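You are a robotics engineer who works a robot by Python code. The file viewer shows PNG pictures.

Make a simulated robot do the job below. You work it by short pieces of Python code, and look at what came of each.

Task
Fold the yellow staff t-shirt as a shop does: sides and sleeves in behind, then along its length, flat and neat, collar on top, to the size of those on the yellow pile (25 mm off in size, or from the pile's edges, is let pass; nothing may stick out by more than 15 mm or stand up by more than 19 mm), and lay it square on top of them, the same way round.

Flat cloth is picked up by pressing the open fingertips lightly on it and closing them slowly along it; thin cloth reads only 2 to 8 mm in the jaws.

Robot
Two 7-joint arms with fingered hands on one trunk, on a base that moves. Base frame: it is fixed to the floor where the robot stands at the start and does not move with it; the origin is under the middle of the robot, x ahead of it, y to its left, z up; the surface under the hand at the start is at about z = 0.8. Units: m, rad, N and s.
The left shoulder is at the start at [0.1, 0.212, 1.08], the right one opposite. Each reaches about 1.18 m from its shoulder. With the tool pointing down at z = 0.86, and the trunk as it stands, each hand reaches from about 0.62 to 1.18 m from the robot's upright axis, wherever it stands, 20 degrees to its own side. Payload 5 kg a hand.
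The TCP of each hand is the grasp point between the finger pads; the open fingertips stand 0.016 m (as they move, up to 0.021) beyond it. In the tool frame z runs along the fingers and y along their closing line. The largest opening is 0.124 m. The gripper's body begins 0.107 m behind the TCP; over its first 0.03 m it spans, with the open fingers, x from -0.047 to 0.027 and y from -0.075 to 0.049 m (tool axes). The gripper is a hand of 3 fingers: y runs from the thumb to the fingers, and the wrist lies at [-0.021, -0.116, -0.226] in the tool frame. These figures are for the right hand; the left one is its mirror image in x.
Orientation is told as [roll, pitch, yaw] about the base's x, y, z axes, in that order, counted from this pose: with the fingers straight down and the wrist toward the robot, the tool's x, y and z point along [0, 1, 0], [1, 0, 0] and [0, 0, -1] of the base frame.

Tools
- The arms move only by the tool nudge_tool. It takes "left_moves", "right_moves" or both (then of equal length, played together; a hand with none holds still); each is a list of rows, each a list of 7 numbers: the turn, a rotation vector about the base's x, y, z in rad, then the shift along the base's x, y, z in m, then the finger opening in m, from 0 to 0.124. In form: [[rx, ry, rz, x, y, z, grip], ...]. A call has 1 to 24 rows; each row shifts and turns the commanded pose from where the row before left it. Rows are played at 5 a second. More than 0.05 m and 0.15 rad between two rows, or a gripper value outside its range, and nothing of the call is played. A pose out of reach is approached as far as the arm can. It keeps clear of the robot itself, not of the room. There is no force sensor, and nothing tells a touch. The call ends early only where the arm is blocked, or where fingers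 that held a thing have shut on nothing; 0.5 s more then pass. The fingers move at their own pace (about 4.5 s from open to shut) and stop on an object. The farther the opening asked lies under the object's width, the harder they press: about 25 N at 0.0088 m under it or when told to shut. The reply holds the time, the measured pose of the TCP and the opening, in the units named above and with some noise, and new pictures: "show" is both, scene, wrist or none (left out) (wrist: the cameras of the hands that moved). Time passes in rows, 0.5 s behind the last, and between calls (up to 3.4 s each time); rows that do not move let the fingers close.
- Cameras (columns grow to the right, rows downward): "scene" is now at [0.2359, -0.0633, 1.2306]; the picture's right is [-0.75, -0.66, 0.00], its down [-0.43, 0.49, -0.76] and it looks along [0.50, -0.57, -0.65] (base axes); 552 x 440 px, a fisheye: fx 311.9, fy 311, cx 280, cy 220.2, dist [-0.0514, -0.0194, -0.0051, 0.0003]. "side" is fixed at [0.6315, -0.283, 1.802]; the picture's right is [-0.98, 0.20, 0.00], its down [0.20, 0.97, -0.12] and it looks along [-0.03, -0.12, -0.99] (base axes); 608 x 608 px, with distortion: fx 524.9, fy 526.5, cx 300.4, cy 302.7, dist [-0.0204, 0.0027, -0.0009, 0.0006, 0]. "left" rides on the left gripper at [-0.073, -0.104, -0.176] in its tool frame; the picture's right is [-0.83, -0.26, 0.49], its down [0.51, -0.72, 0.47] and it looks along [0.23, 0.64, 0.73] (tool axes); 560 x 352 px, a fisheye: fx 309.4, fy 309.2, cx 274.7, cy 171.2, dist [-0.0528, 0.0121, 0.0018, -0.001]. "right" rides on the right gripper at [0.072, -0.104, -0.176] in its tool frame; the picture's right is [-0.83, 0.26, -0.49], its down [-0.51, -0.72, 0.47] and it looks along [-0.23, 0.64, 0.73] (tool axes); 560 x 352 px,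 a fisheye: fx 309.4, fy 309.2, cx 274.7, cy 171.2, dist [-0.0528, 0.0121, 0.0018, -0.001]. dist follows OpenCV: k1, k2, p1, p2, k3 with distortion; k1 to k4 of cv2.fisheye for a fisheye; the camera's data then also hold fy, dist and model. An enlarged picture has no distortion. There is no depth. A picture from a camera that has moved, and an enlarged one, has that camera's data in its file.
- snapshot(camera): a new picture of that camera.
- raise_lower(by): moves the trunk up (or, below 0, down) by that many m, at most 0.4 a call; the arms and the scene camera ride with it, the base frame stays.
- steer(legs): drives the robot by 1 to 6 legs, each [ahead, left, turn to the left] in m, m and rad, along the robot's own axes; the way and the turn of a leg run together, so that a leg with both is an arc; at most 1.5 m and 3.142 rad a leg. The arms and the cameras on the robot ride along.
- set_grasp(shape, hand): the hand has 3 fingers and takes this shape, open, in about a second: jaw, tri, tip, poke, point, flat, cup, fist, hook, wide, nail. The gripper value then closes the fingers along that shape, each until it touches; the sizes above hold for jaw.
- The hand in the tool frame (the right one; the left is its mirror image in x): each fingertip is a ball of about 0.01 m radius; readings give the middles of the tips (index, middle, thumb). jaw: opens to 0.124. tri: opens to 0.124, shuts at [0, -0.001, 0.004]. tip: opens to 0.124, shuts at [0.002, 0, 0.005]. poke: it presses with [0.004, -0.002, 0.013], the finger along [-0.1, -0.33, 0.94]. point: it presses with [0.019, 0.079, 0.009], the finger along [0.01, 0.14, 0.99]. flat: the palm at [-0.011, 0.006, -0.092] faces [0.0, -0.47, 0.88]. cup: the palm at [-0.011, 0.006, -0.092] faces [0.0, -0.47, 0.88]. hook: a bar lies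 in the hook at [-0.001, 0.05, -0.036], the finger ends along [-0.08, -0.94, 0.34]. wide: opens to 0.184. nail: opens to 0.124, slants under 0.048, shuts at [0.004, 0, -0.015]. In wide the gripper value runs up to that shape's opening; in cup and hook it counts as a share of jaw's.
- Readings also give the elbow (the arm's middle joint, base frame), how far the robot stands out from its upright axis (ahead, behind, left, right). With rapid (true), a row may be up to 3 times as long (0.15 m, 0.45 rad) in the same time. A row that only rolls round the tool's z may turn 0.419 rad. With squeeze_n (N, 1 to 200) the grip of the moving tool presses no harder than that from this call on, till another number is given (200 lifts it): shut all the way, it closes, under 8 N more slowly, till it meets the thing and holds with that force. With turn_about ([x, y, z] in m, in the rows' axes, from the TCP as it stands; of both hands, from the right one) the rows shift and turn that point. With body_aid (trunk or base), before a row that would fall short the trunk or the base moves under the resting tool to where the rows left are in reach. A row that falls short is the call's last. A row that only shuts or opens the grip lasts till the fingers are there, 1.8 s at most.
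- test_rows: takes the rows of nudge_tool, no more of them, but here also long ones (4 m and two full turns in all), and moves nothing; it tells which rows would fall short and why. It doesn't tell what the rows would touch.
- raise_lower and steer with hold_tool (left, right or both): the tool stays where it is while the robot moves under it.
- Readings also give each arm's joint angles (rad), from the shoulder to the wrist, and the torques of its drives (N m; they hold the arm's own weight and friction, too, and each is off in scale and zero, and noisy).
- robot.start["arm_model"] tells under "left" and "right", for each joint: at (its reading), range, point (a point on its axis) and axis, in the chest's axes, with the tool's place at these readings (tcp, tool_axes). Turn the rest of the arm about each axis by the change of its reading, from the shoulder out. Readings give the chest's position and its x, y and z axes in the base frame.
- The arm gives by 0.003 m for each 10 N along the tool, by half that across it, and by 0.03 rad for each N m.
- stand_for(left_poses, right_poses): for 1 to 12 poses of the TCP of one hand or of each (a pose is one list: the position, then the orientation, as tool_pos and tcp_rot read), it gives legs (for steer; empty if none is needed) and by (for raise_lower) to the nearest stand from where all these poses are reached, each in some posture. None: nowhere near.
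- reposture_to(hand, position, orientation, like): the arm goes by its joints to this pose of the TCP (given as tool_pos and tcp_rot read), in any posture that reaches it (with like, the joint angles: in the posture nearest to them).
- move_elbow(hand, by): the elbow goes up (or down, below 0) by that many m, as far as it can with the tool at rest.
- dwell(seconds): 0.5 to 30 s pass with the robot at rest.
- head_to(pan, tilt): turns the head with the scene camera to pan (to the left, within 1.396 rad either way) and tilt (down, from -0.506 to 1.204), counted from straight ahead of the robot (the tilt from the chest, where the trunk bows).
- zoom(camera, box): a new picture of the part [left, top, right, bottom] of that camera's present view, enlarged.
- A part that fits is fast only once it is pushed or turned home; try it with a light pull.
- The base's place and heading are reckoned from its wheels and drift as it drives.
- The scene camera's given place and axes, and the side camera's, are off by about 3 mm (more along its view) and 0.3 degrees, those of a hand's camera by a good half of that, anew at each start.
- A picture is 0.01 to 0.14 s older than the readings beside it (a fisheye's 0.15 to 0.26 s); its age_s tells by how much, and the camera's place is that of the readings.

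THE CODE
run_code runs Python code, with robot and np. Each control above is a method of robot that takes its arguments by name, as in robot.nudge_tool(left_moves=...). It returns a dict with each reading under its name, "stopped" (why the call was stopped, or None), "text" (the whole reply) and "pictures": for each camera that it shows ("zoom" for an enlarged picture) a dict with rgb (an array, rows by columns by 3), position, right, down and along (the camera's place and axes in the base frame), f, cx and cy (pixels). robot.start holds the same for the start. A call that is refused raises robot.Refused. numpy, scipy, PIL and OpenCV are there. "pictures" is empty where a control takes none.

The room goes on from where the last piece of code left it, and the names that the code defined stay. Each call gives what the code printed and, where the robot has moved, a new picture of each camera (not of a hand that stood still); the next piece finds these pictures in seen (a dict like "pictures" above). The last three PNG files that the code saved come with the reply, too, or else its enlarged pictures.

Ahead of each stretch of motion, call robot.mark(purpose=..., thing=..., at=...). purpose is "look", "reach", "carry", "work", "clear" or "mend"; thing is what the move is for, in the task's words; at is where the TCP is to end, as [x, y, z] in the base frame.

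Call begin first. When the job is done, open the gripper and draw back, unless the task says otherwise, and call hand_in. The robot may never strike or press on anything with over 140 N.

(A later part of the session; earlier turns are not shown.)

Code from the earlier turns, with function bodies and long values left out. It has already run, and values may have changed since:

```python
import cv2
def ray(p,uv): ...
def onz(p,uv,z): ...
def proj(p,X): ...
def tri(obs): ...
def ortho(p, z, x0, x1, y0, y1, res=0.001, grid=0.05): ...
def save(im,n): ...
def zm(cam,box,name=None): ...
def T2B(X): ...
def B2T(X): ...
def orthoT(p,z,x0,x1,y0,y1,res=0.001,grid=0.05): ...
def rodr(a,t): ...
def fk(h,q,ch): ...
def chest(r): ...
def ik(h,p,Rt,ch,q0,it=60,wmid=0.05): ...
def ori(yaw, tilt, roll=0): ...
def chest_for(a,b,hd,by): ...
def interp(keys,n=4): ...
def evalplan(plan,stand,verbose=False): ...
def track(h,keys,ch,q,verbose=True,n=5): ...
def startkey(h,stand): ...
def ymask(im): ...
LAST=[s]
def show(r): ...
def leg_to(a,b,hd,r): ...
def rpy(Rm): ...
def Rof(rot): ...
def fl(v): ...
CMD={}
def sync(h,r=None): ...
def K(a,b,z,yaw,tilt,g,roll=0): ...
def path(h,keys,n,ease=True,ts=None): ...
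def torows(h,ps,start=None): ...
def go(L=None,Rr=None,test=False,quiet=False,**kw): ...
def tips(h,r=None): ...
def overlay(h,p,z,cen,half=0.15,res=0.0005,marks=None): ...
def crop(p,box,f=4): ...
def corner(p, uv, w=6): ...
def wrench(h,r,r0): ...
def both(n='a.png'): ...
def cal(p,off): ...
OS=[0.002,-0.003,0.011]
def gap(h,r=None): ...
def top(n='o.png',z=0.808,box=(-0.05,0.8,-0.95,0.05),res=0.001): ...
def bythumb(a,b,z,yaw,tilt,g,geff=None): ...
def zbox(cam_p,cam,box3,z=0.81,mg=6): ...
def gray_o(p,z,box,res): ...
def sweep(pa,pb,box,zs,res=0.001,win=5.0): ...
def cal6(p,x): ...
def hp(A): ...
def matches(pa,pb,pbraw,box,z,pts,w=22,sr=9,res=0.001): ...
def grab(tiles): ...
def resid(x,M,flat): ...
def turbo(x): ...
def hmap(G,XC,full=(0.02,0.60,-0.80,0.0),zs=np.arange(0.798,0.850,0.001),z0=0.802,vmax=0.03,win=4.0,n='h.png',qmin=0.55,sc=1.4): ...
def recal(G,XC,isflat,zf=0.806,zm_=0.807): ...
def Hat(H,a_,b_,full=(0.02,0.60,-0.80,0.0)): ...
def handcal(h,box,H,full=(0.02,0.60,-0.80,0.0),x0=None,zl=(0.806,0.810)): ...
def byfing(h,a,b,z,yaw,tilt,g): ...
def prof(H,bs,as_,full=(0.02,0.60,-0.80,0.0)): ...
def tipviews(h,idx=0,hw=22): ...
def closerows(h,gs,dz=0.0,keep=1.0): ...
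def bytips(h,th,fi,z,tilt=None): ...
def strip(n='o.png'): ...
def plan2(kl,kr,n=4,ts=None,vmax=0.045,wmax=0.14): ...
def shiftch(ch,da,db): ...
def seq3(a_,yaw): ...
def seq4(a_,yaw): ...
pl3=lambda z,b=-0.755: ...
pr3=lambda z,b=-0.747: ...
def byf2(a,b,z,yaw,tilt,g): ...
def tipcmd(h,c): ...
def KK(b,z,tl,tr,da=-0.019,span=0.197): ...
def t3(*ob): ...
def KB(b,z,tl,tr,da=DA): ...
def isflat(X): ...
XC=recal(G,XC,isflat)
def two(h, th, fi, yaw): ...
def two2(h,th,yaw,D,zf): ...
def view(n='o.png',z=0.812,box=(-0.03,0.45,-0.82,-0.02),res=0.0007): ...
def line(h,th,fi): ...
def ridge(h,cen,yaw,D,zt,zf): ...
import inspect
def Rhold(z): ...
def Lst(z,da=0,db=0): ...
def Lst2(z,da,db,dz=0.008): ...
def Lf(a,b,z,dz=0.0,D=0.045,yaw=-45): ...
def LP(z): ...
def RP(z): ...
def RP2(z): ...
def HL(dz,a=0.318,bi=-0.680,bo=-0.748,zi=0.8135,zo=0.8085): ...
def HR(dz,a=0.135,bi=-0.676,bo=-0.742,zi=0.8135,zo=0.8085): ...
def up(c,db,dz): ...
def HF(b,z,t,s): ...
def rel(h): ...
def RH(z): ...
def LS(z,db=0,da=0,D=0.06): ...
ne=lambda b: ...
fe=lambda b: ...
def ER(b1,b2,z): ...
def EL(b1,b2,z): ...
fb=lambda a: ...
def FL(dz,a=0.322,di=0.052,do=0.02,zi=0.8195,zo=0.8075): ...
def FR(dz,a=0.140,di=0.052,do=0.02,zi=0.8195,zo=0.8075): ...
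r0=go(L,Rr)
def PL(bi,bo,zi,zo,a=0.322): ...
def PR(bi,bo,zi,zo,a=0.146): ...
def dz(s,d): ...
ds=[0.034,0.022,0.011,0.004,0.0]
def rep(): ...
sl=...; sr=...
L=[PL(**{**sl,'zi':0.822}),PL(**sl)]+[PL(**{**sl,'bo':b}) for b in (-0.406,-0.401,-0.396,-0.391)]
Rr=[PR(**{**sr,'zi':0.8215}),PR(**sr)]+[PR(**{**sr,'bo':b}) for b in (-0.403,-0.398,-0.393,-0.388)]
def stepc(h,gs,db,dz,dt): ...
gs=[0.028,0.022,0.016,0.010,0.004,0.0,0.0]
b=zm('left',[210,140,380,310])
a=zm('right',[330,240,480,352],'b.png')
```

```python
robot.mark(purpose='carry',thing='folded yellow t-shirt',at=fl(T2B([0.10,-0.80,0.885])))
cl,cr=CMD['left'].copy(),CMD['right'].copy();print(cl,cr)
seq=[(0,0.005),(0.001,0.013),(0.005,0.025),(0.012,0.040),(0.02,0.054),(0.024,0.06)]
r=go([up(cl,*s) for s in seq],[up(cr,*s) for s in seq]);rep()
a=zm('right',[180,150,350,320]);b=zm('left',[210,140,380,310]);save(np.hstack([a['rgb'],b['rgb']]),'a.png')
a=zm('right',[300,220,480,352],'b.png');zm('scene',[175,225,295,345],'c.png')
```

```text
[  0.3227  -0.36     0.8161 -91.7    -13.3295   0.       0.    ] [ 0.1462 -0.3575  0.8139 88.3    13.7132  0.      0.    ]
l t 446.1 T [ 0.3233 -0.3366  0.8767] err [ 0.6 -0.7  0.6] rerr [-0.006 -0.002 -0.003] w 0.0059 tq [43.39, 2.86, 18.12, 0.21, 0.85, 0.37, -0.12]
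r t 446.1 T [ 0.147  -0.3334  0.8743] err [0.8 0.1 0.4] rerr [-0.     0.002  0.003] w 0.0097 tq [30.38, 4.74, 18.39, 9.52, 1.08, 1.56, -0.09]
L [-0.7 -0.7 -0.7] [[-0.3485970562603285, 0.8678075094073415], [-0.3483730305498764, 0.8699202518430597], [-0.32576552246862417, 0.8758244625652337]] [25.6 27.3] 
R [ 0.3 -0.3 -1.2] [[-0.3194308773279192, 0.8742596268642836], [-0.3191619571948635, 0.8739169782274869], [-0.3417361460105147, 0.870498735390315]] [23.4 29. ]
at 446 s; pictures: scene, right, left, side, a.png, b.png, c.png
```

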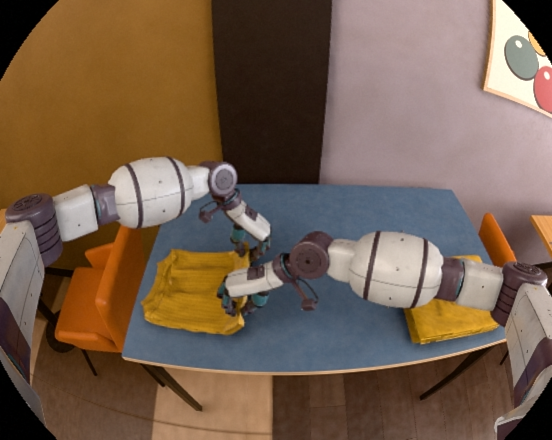

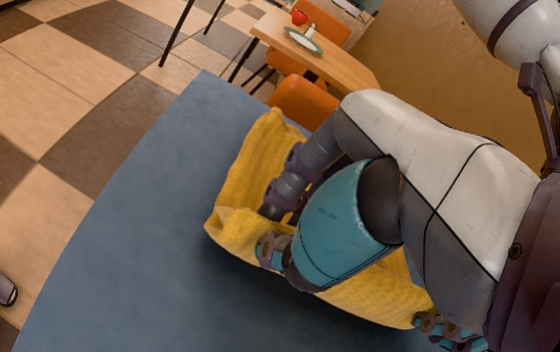

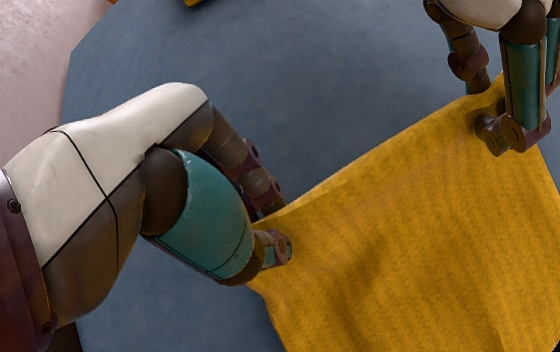

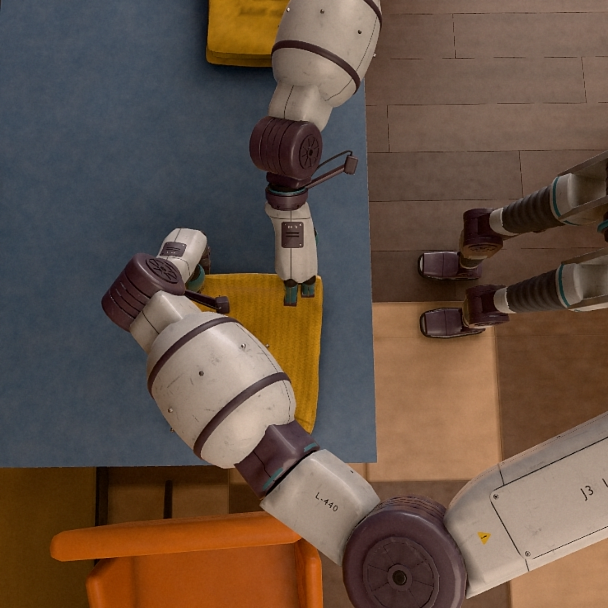

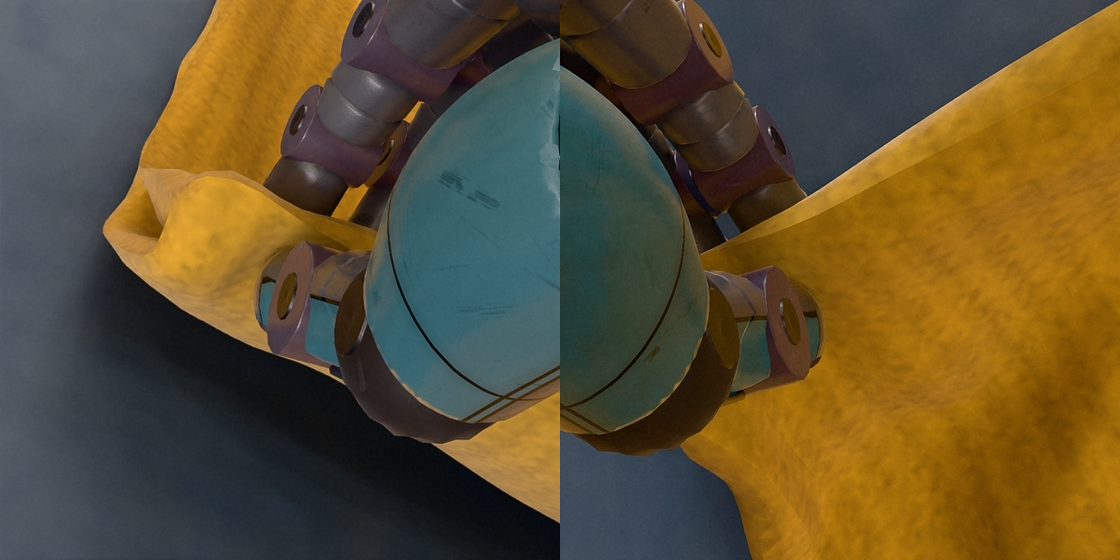

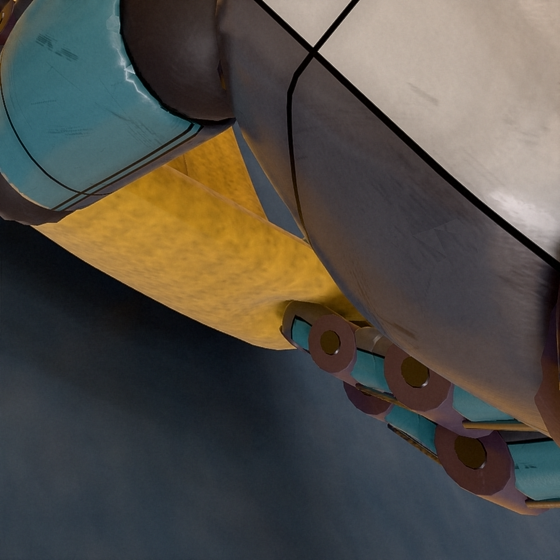

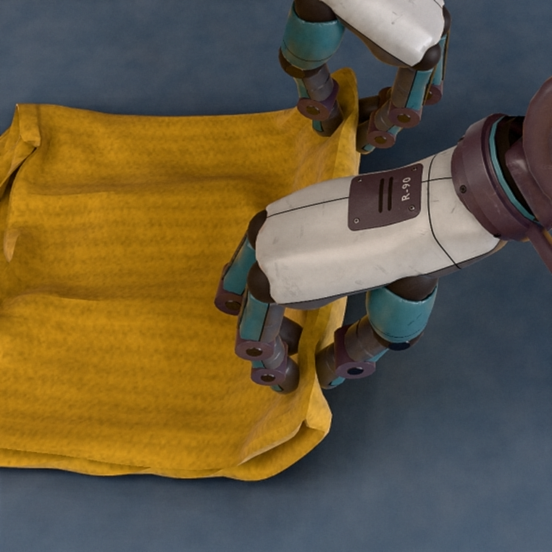

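```python
def CP(b,z,tl,tr,ac=0.2345,span=0.1775,sk=0.001):
    return K(ac+span/2,b-sk,z,-91.7+1.7*min(1,(0.2345-ac)/0.05),tl,0.0),K(ac-span/2,b+sk,z,88.3+1.7*min(1,(0.2345-ac)/0.05),tr,0.0)
ks=[CP(-0.30,0.95,-12,12),CP(-0.275,1.04,-8,8),CP(-0.275,1.12,-4,4),CP(-0.31,1.19,-1,1,0.225),CP(-0.38,1.235,0,0,0.205),CP(-0.44,1.245,0,0,0.19)]
L,Rr=plan2([k[0] for k in ks],[k[1] for k in ks],n=20,vmax=0.028)
t=go(L,Rr,test=True)
if 'every row' in t['text']:
    r=go(L,Rr);print(gap('left'),gap('right'))
    zm('scene',[150,60,400,360],'c.png')
```

```text
left 21 max step [0.028 0.022]
right 21 max step [0.028 0.022]
every row is in reach
left fingertips at the last pose, as now bent (base frame): [[0.705, -0.583, 1.24], [0.728, -0.585, 1.241], [0.718, -0.56, 1.242]]
right fingertips at the last pose, as now bent (base frame): [[0.536, -0.519, 1.242], [0.56, -0.523, 1.242], [0.539, -0.542, 1.244]]
l t 450.8 T [ 0.2789 -0.4417  1.2449] err [ 0.2 -0.7 -0.1] rerr [-0.002  0.    -0.003] w 0.0055 tq [42.18, 0.47, 20.19, -2.76, 0.95, 1.16, -0.11]
r t 450.8 T [ 0.1015 -0.4382  1.2453] err [0.3 0.8 0.3] rerr [0.003 0.004 0.   ] w 0.0082 tq [29.98, 1.85, 18.42, -0.69, 0.79, 1.43, -0.1]
[26.2 27.4] [25.  29.6]
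at 451 s; pictures: scene, right, left, side, c.png
```

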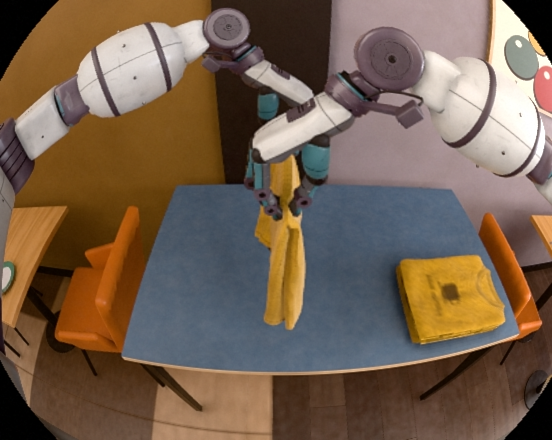

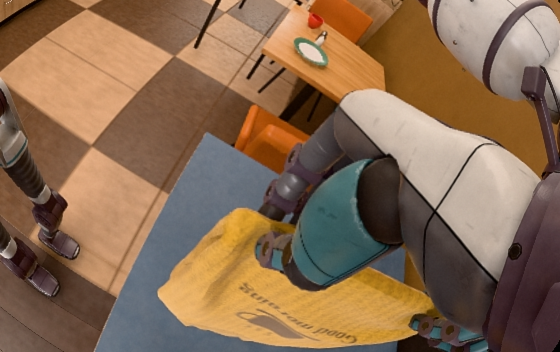

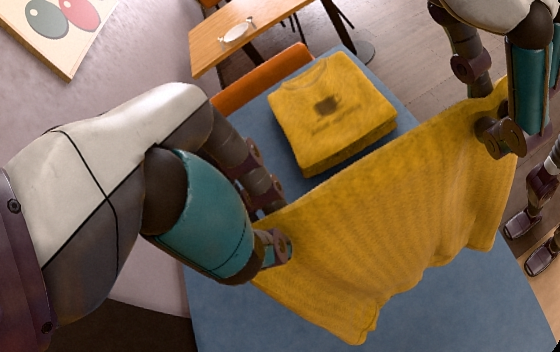

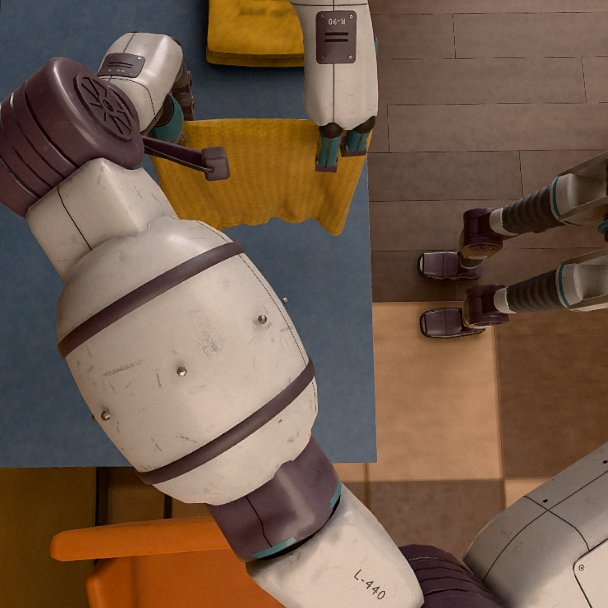

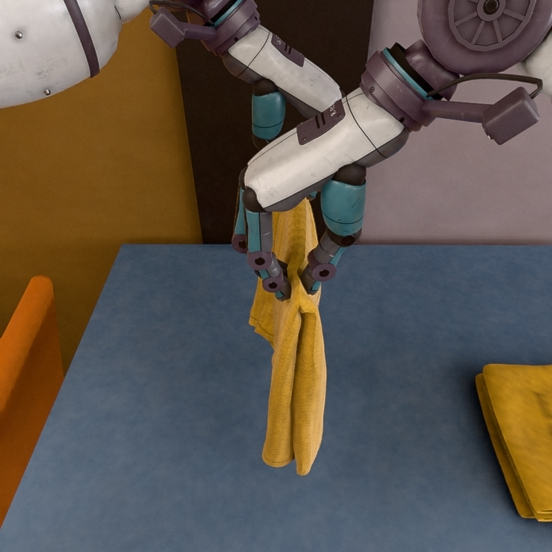

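```python
Z={}
Z['l']=zm('left',[240,80,540,352]);Z['r']=zm('right',[140,170,450,352]);Z['s']=zm('scene',[230,205,340,345]);Z['d']=zm('side',[140,100,390,260])
save(np.hstack([Z['l']['rgb'],Z['r']['rgb']]),'a.png');save(Z['s']['rgb'],'b.png');save(Z['d']['rgb'],'c.png')
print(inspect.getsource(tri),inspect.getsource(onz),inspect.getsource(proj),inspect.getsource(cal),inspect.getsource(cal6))
```

```text
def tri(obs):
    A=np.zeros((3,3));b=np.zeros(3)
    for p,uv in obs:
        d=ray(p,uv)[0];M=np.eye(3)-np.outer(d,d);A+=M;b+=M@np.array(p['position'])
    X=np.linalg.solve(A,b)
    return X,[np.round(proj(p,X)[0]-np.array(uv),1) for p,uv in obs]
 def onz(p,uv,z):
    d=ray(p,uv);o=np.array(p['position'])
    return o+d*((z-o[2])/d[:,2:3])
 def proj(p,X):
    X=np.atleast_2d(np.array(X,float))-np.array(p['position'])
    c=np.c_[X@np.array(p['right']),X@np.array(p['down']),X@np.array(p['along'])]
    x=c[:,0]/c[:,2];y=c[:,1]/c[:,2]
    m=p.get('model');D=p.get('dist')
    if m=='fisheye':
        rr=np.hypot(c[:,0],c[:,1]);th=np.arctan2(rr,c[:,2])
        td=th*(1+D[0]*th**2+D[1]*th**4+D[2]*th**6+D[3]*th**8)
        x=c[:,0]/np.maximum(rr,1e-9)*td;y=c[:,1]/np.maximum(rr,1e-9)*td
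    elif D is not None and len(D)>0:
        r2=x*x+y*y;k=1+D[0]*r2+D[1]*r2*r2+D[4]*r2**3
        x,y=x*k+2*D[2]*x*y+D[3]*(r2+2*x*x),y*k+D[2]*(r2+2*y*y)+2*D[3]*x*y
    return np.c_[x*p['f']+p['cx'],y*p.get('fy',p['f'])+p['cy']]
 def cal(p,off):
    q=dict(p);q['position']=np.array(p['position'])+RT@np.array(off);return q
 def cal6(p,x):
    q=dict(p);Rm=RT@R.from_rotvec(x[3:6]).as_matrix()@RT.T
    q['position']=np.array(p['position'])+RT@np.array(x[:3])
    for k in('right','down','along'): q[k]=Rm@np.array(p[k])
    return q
at 453 s; pictures: a.png, b.png, c.png
```

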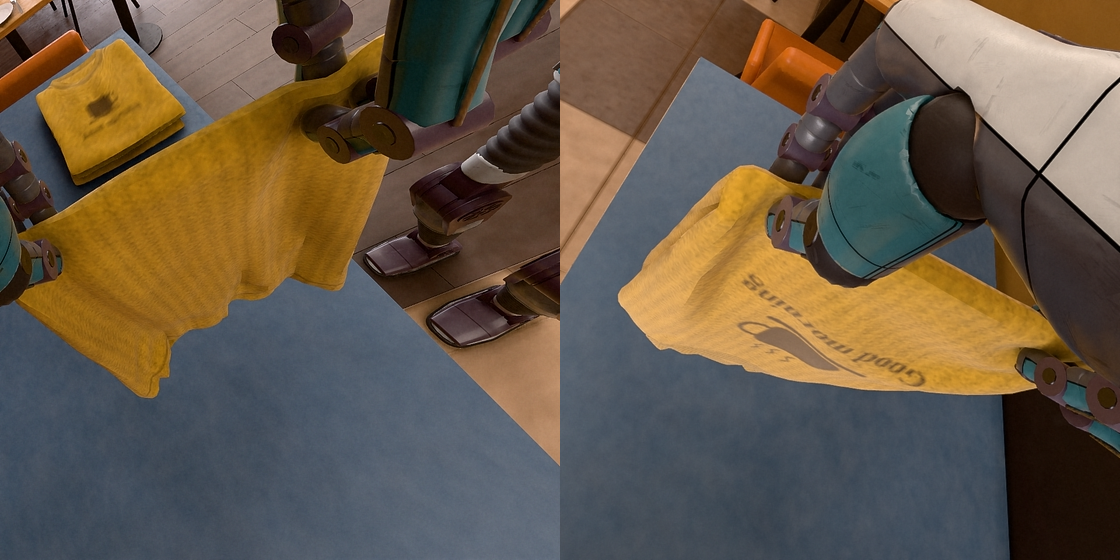

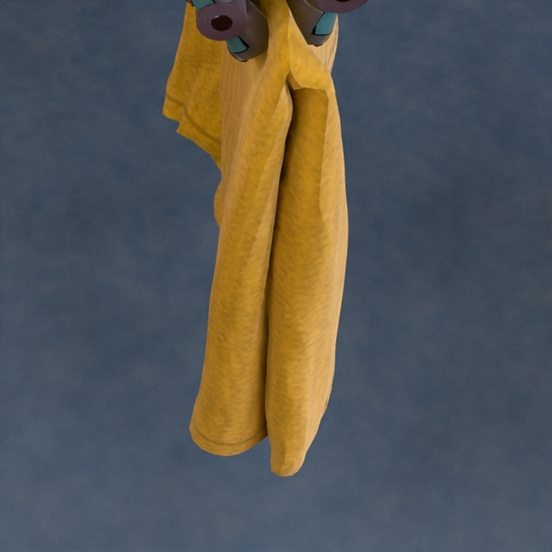

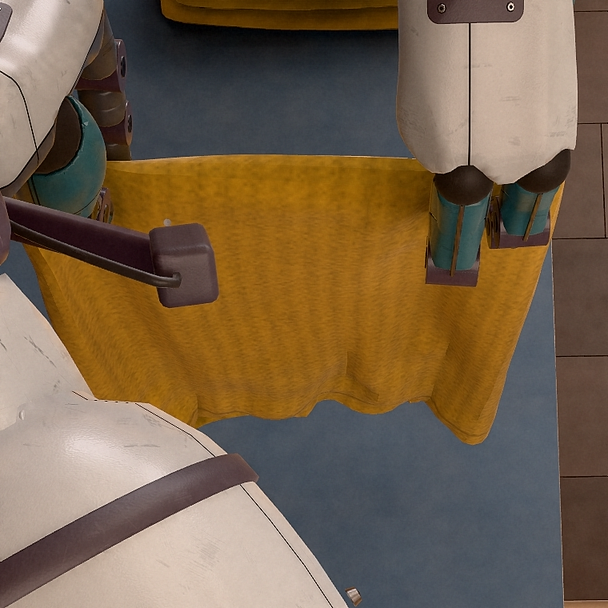

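```python
d=cal(Z['d'],OS);s=Z['s']
X,e=tri([(d,(477,444)),(s,(225,455)),(Z['l'],(338,290))]);print('hem near',B2T(X),e)
X,e=tri([(s,(287,476)),(Z['r'],(620-560,298))]);print('shoulder near',B2T(X),e)
X,e=tri([(s,(165,116)),(Z['l'],(145,398))]);print('hem far',B2T(X),e)
X,e=tri([(s,(330,402)),(Z['r'],(660-560,349))]);print('collar near?',B2T(X),e)
print(tips('left'),tips('right'))
# top edge
for uv in[(270,155),(130,160),(400,158)]:
    print([np.round(B2T(onz(d,uv,z)[0]),3) for z in(1.25,1.265)])
pl=zm('left',[250,40,420,190],'a.png')
save(orthoT(pl,0.855,0.0,0.40,-1.2,-0.75,0.0008),'b.png')
```

```text
hem near [ 0.0773 -0.4043  0.9092] [array([0.3, 2.4]), array([-7. ,  0.9]), array([-4.7, -4.5])]
shoulder near [ 0.0799 -0.4433  0.8824] [array([-3.6, -2.2]), array([-2.1,  1.6])]
hem far [ 0.3321 -0.3643  0.9349] [array([ 7.5, -2. ]), array([3.3, 4.7])]
collar near? [ 0.1505 -0.4716  0.8492] [array([-6.8, -4.3]), array([-4. ,  3.4])]
[[ 0.2694 -0.4557  1.2394]
 [ 0.2933 -0.4543  1.2408]
 [ 0.2785 -0.4313  1.2422]] [[ 0.093  -0.4248  1.2407]
 [ 0.1173 -0.4238  1.2412]
 [ 0.1008 -0.4484  1.2432]]
[array([ 0.196, -0.46 ,  1.25 ]), array([ 0.195, -0.452,  1.265])]
[array([ 0.261, -0.458,  1.25 ]), array([ 0.258, -0.45 ,  1.265])]
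[array([ 0.135, -0.457,  1.25 ]), array([ 0.136, -0.45 ,  1.265])]
at 453 s; pictures: a.png, b.png
```

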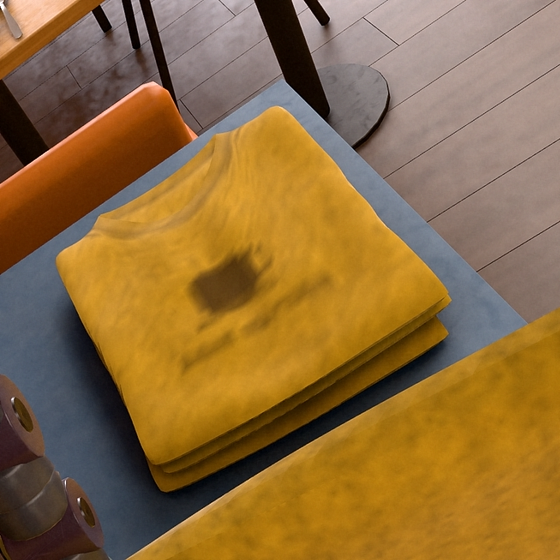

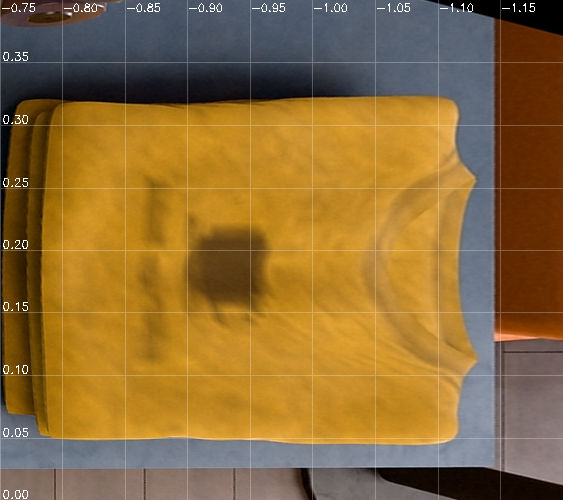

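```python
def CQ(b,z,t,ac=0.18,span=0.1775,sk=0.001,tr=None):
    return K(ac+span/2,b-sk,z,-90,t,0.0),K(ac-span/2,b+sk,z,90,-(t if tr is None else tr),0.0)
lay=[(-1.0,1.285,0),(-1.20,1.28,0),(-1.215,1.21,5),(-1.13,1.165,20),(-1.06,1.11,35),(-0.92,1.0,50),(-0.82,0.915,58),(-0.795,0.885,60)]
for stand in(-0.766,-0.88):
    off=-0.42-stand
    ks=[CQ(b+off,z,t) for b,z,t in lay if b+off<-0.44 or t>0]
    L,Rr=plan2([k[0] for k in ks],[k[1] for k in ks],n=24)
    print('STAND',stand);t=go(L,Rr,test=True)
```

```text
STAND -0.766
left 34 max step [0.044 0.085]
right 34 max step [0.044 0.085]
every row is in reach
left fingertips at the last pose, as now bent (base frame): [[0.694, -0.587, 0.894], [0.718, -0.59, 0.893], [0.705, -0.575, 0.875]]
right fingertips at the last pose, as now bent (base frame): [[0.523, -0.537, 0.872], [0.548, -0.54, 0.871], [0.529, -0.547, 0.893]]
STAND -0.88
left 31 max step [0.044 0.085]
right 31 max step [0.044 0.085]
every row is in reach
left fingertips at the last pose, as now bent (base frame): [[0.715, -0.475, 0.895], [0.739, -0.478, 0.894], [0.727, -0.463, 0.875]]
right fingertips at the last pose, as now bent (base frame): [[0.544, -0.425, 0.872], [0.569, -0.428, 0.871], [0.55, -0.435, 0.893]]
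at 453 s; pictures: scene, side
```

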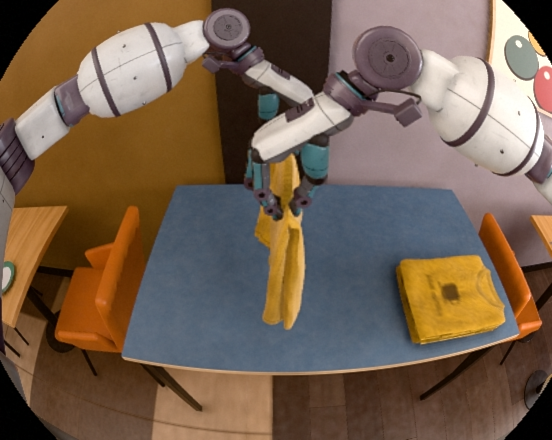

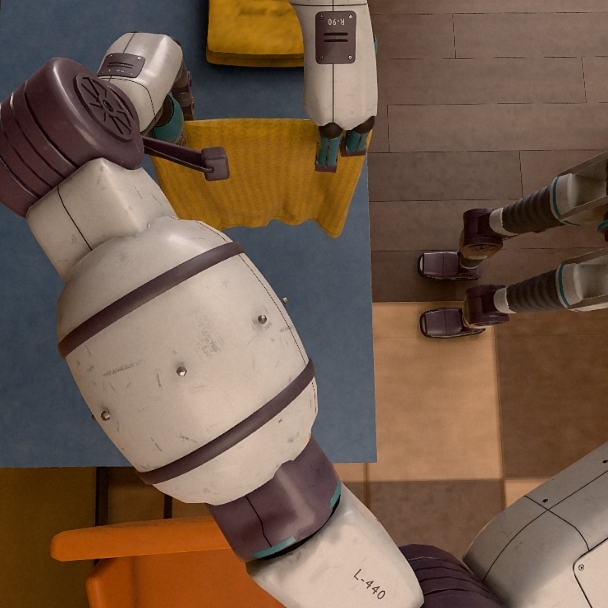

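```python
ks=[CQ(-0.50,1.285,0)]
L,Rr=plan2([k[0] for k in ks],[k[1] for k in ks],n=5,vmax=0.02)
r=go(L,Rr)
c0={h:CMD[h].copy() for h in CMD}
r=robot.steer(legs=[leg_to(-0.384,-0.85,0,LAST[0])]);LAST[0]=r;print(r['stopped'],r['robot x, y, heading'],B2T(r['robot x, y, heading'][:2]+[0]))
for h in CMD: sync(h);CMD[h][6]=0.0
print(CMD,gap('left'),gap('right'))
```

```text
l t 454.7 T [ 0.2689 -0.502   1.2848] err [ 0.1 -1.  -0.2] rerr [-0.003  0.    -0.006] w 0.0055 tq [42.94, -0.3, 19.87, -3.6, 0.93, 1.17, -0.03]
r t 454.7 T [ 0.0922 -0.4987  1.2851] err [1.  0.3 0.1] rerr [ 0.003  0.005 -0.003] w 0.0082 tq [28.43, 1.11, 17.87, -1.77, 0.83, 1.45, -0.09]
None [-0.0112, -0.8564, -0.19] [-0.3808 -0.8603  0.    ]
{'left': array([  0.272 ,  -0.9337,   1.2848, -90.1263,   0.1146,   0.    ,
         0.    ]), 'right': array([ 0.0947, -0.9313,  1.2855, 89.9552,  0.1719,  0.2865,  0.    ])} [26.2 27.4] [25.  29.6]
at 459 s; pictures: scene, right, left, side
```

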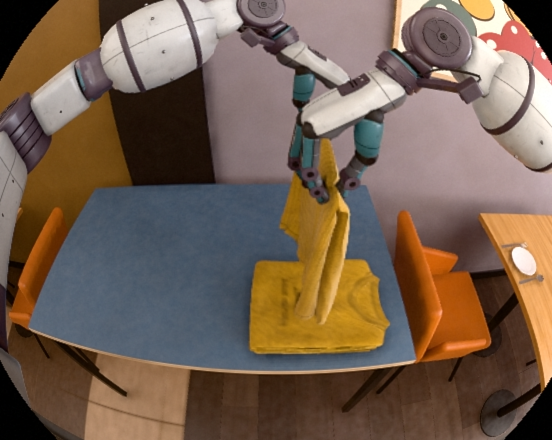

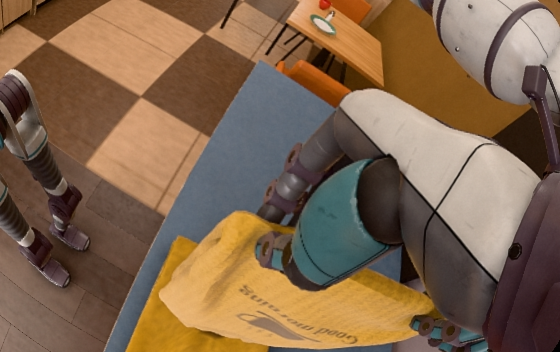

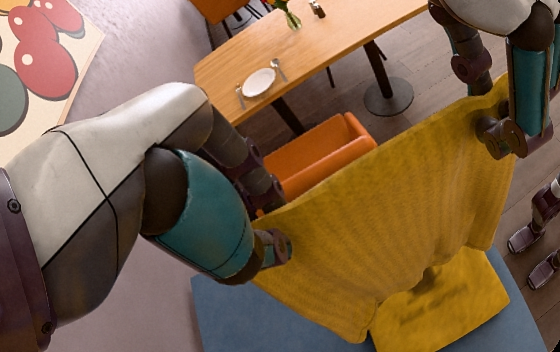

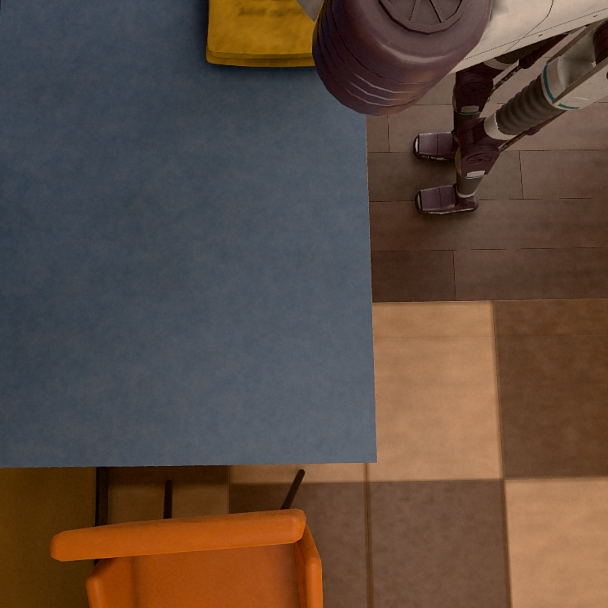

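```python
ps=zm('scene',[235,235,405,375]);pl=zm('left',[350,220,530,352]);pr=zm('right',[100,200,330,352])
box=(-0.02,0.38,-1.22,-0.72)
save(np.hstack([orthoT(ps,0.855,*box,0.0008),orthoT(cal6(ps,XC),0.855,*box,0.0008)]),'a.png')
save(np.hstack([orthoT(pl,0.855,*box,0.0008),orthoT(pr,0.855,*box,0.0008)]),'b.png')
save(ps['rgb'],'c.png');print(XC)
```

```text
[ 0.0026 -0.0028  0.0072 -0.0059 -0.0054 -0.0014]
at 460 s; pictures: a.png, b.png, c.png
```

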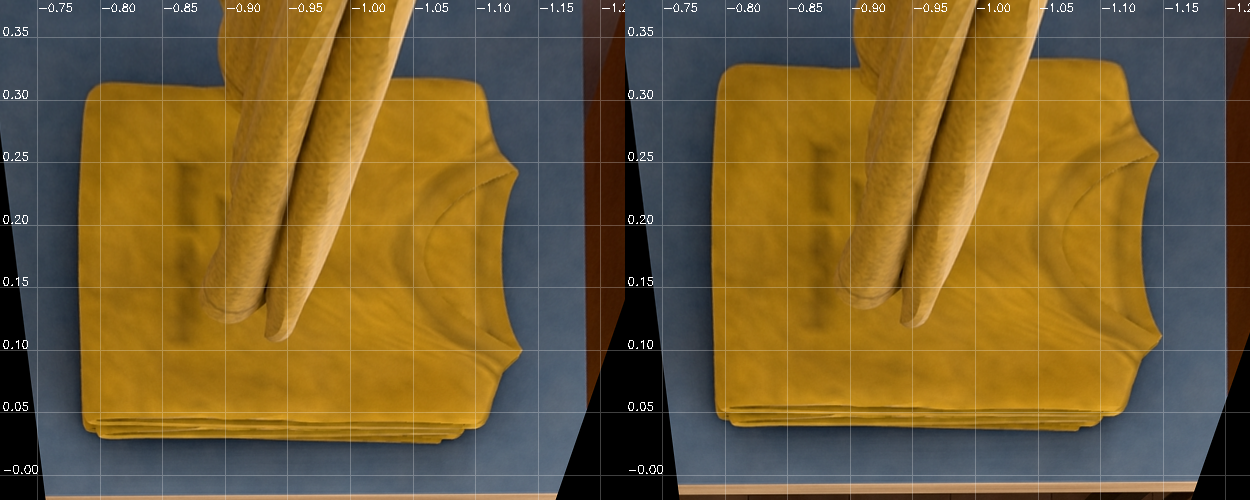

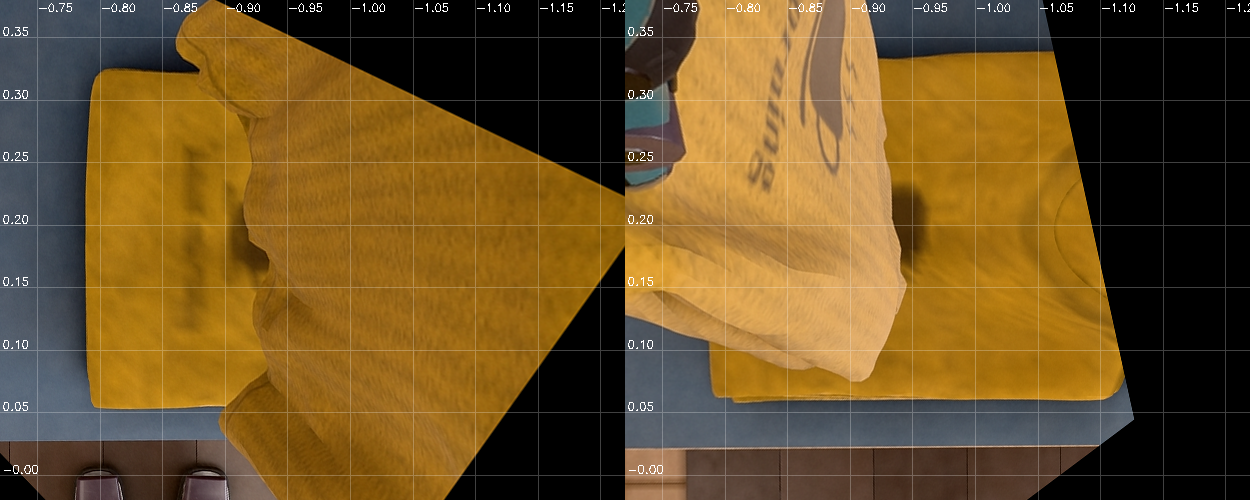

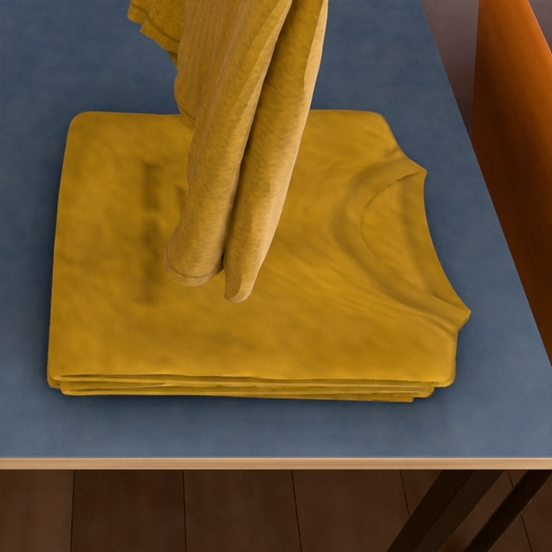

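```python
p=robot.snapshot(camera='scene')['pictures']['scene'];q=robot.snapshot(camera='left')['pictures']['left']
pc=cal6(p,XC)
for uv in[(403,212),(437,312),(442,315)]: print('chair',np.round(B2T(onz(pc,uv,0.83)[0]),3))
for uv in[(415,361),(368,187),(392,270)]: print('table end',np.round(B2T(onz(pc,uv,0.802)[0]),3))
for uv in[(345,113),(252,177),(358,118)]: print('chair L',np.round(B2T(onz(q,uv,0.83)[0]),3))
AC=0.189
ks=[CQ(-1.08,1.285,0,AC),CQ(-1.205,1.275,0,AC),CQ(-1.225,1.22,2,AC),CQ(-1.20,1.172,6,AC),CQ(-1.135,1.14,15,AC),CQ(-1.07,1.10,26,AC),CQ(-0.93,0.99,45,AC),CQ(-0.83,0.915,55,AC),CQ(-0.795,0.885,58,AC)]
L,Rr=plan2([k[0] for k in ks],[k[1] for k in ks],n=24)
t=go(L,Rr,test=True)
```

```text
chair [ 0.579 -1.323  0.83 ]
chair [ 0.143 -1.317  0.83 ]
chair [ 0.131 -1.331  0.83 ]
table end [ 0.01  -1.224  0.802]
table end [ 0.766 -1.228  0.802]
table end [ 0.33  -1.22   0.802]
chair L [ 0.145 -1.433  0.83 ]
chair L [ 0.469 -1.412  0.83 ]
chair L [ 0.123 -1.391  0.83 ]
left 28 max step [0.044 0.077]
right 28 max step [0.044 0.077]
every row is in reach
left fingertips at the last pose, as now bent (base frame): [[0.637, -0.927, 0.894], [0.661, -0.93, 0.893], [0.649, -0.915, 0.875]]
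right fingertips at the last pose, as now bent (base frame): [[0.466, -0.877, 0.871], [0.49, -0.88, 0.871], [0.472, -0.888, 0.893]]
at 460 s; pictures: scene, side
```

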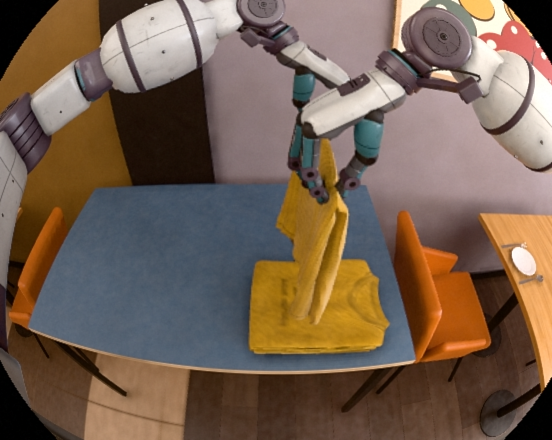

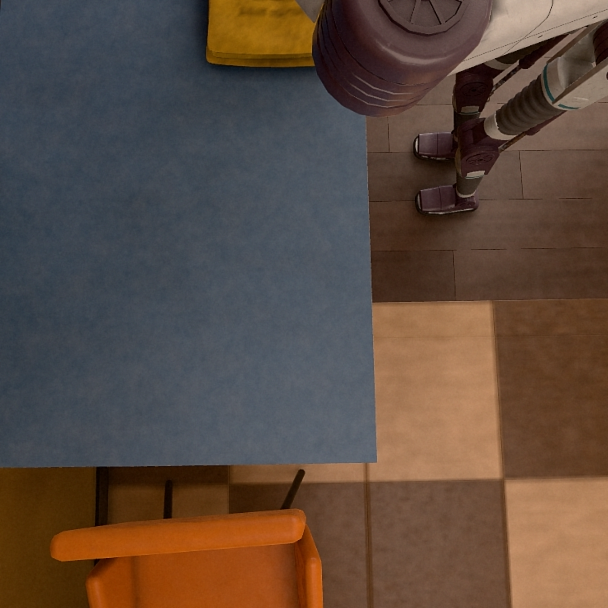

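```python
robot.mark(purpose='carry',thing='folded yellow t-shirt onto the yellow pile',at=fl(T2B([0.10,-0.795,0.885])))
ks=[CQ(-1.08,1.285,0,AC),CQ(-1.20,1.272,0,AC),CQ(-1.222,1.225,2,AC),CQ(-1.20,1.178,6,AC),CQ(-1.14,1.145,14,AC)]
L,Rr=plan2([k[0] for k in ks],[k[1] for k in ks],n=22,vmax=0.024)
r=go(L,Rr);print(gap('left'),gap('right'))
zm('scene',[270,130,480,370],'a.png');zm('left',[230,80,540,352],'b.png');zm('right',[110,150,450,352],'c.png')
```

```text
l t 467.1 T [ 0.2778 -1.1399  1.1452] err [0.  1.1 0.2] rerr [0.002 0.002 0.   ] w 0.0055 tq [45.18, -0.84, 20.2, 0.02, 0.96, 1.36, -0.11]
r t 467.1 T [ 0.1    -1.1385  1.1447] err [-0.3  0.5 -0.3] rerr [0.003 0.    0.001] w 0.0059 tq [21.9, 7.34, 18.15, 1.17, 0.96, 0.77, -0.11]
[26.7 27.2] [23.7 28.4]
at 467 s; pictures: scene, right, left, side, a.png, b.png, c.png
```

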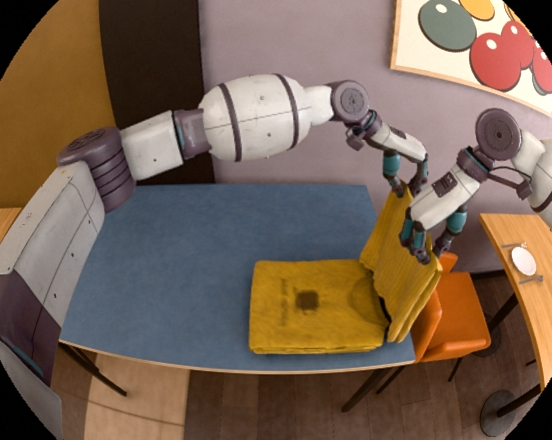

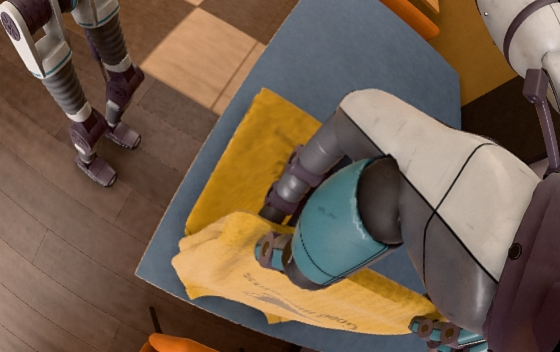

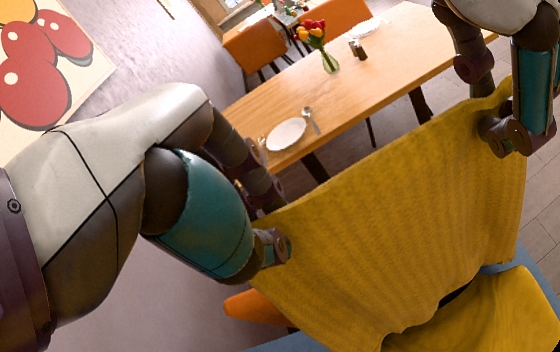

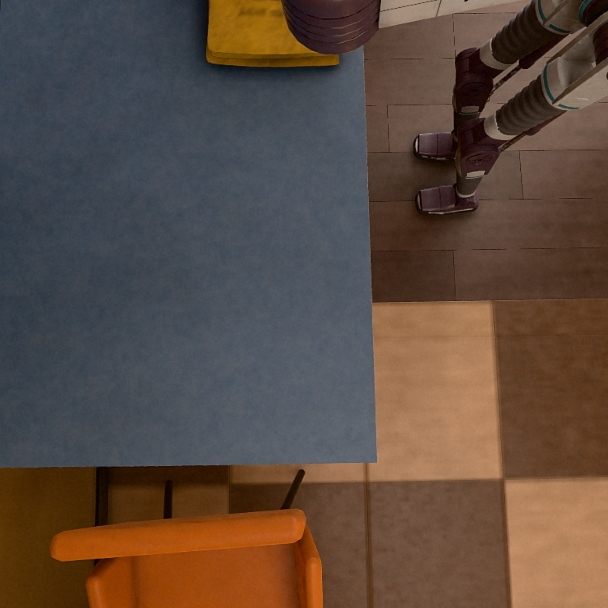

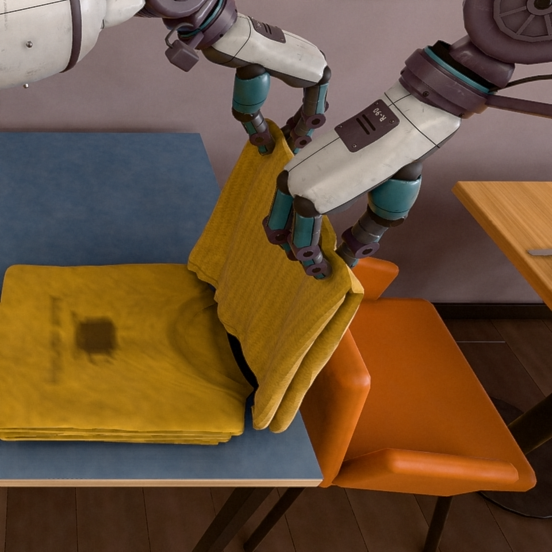

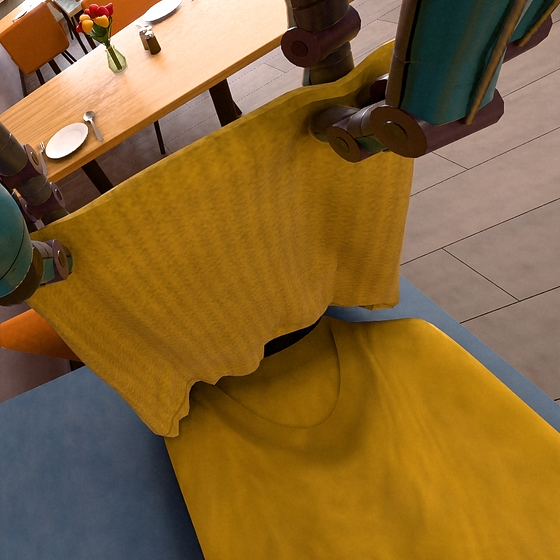

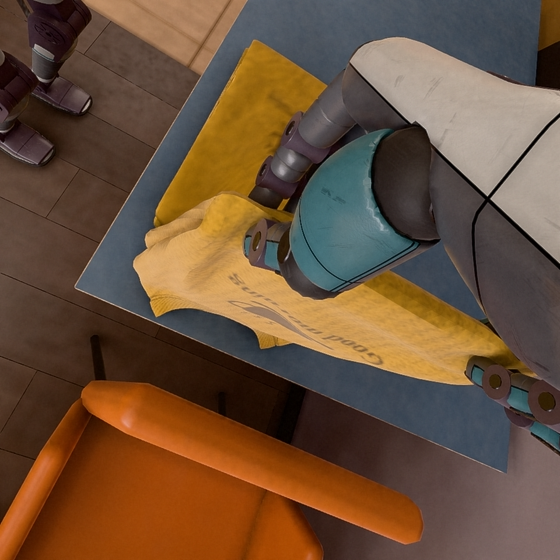

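```python
s=zm('scene',[345,240,425,350]);l=zm('left',[340,240,540,352])
save(np.hstack([cv2.resize(s['rgb'],(560,560)),l['rgb']]),'a.png');print(s['rgb'].shape)
s2=zm('scene',[270,130,480,370]);l2=zm('left',[230,80,540,352])
X,e=tri([(s2,(188,266)),(l2,(172,436))]);print('hem far',B2T(X),e)
X,e=tri([(s2,(258,430)),(l2,(397,306))]);print('hem near',B2T(X),e)
X,e=tri([(s2,(228,333)),(l2,(255,370))]);print('hem mid',B2T(X),e)
X,e=tri([(s2,(243,428)),(l2,(428,321))]);print('pile near shoulder',B2T(X),e)
```

```text
(552, 552, 3)
hem far [ 0.3235 -1.0951  0.8409] [array([1.1, 0.1]), array([0.5, 2. ])]
hem near [ 0.0536 -1.1369  0.8318] [array([0.1, 0. ]), array([0.2, 0.1])]
hem mid [ 0.2092 -1.1356  0.8178] [array([-1.7,  0.1]), array([-1. , -2.4])]
pile near shoulder [ 0.0496 -1.1123  0.8469] [array([0.1, 0. ]), array([0.2, 0.1])]
at 471 s; pictures: a.png
```

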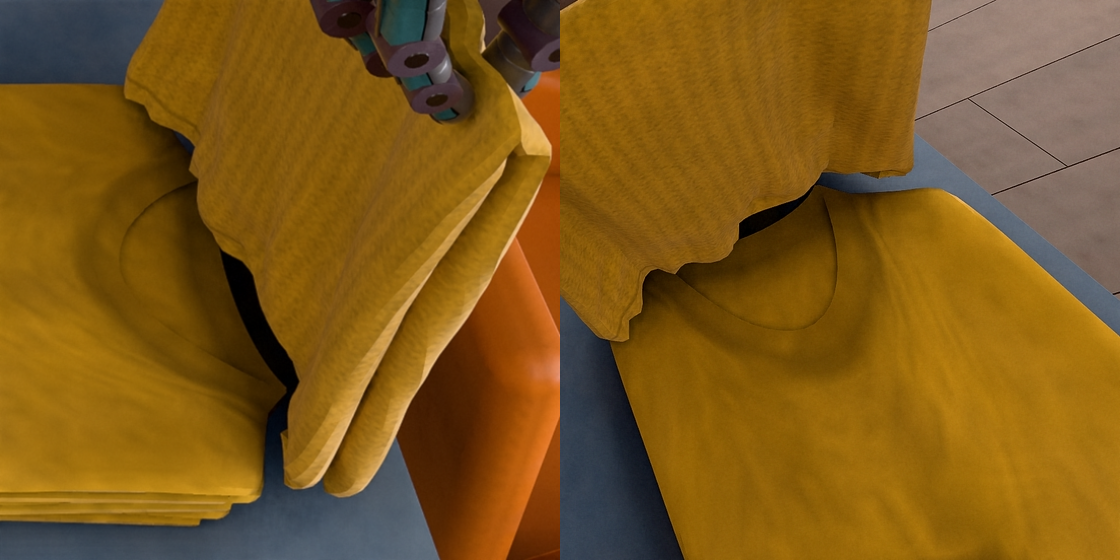

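```python
ks=[CQ(-1.075,1.135,22,AC),CQ(-1.0,1.088,33,AC),CQ(-0.925,1.015,44,AC)]
L,Rr=plan2([k[0] for k in ks],[k[1] for k in ks],n=14,vmax=0.022)
r=go(L,Rr);print(gap('left'),gap('right'))
zm('scene',[230,170,440,375],'a.png');zm('left',[230,80,560,352],'b.png');zm('right',[110,150,450,352],'c.png')
```

```text
l t 477.8 T [ 0.2787 -0.9248  1.0155] err [1.  1.2 0.5] rerr [-0.004 -0.003  0.001] w 0.0051 tq [38.35, 7.02, 17.0, 7.88, 1.75, 0.48, 0.03]
r t 477.8 T [ 0.1003 -0.9226  1.0149] err [ 0.   1.4 -0.1] rerr [-0.003  0.004 -0.003] w 0.0055 tq [32.78, 2.06, 18.64, 4.81, 0.41, 0.13, -0.26]
[25.8 27.1] [23.7 26.3]
at 478 s; pictures: scene, right, left, side, a.png, b.png, c.png
```

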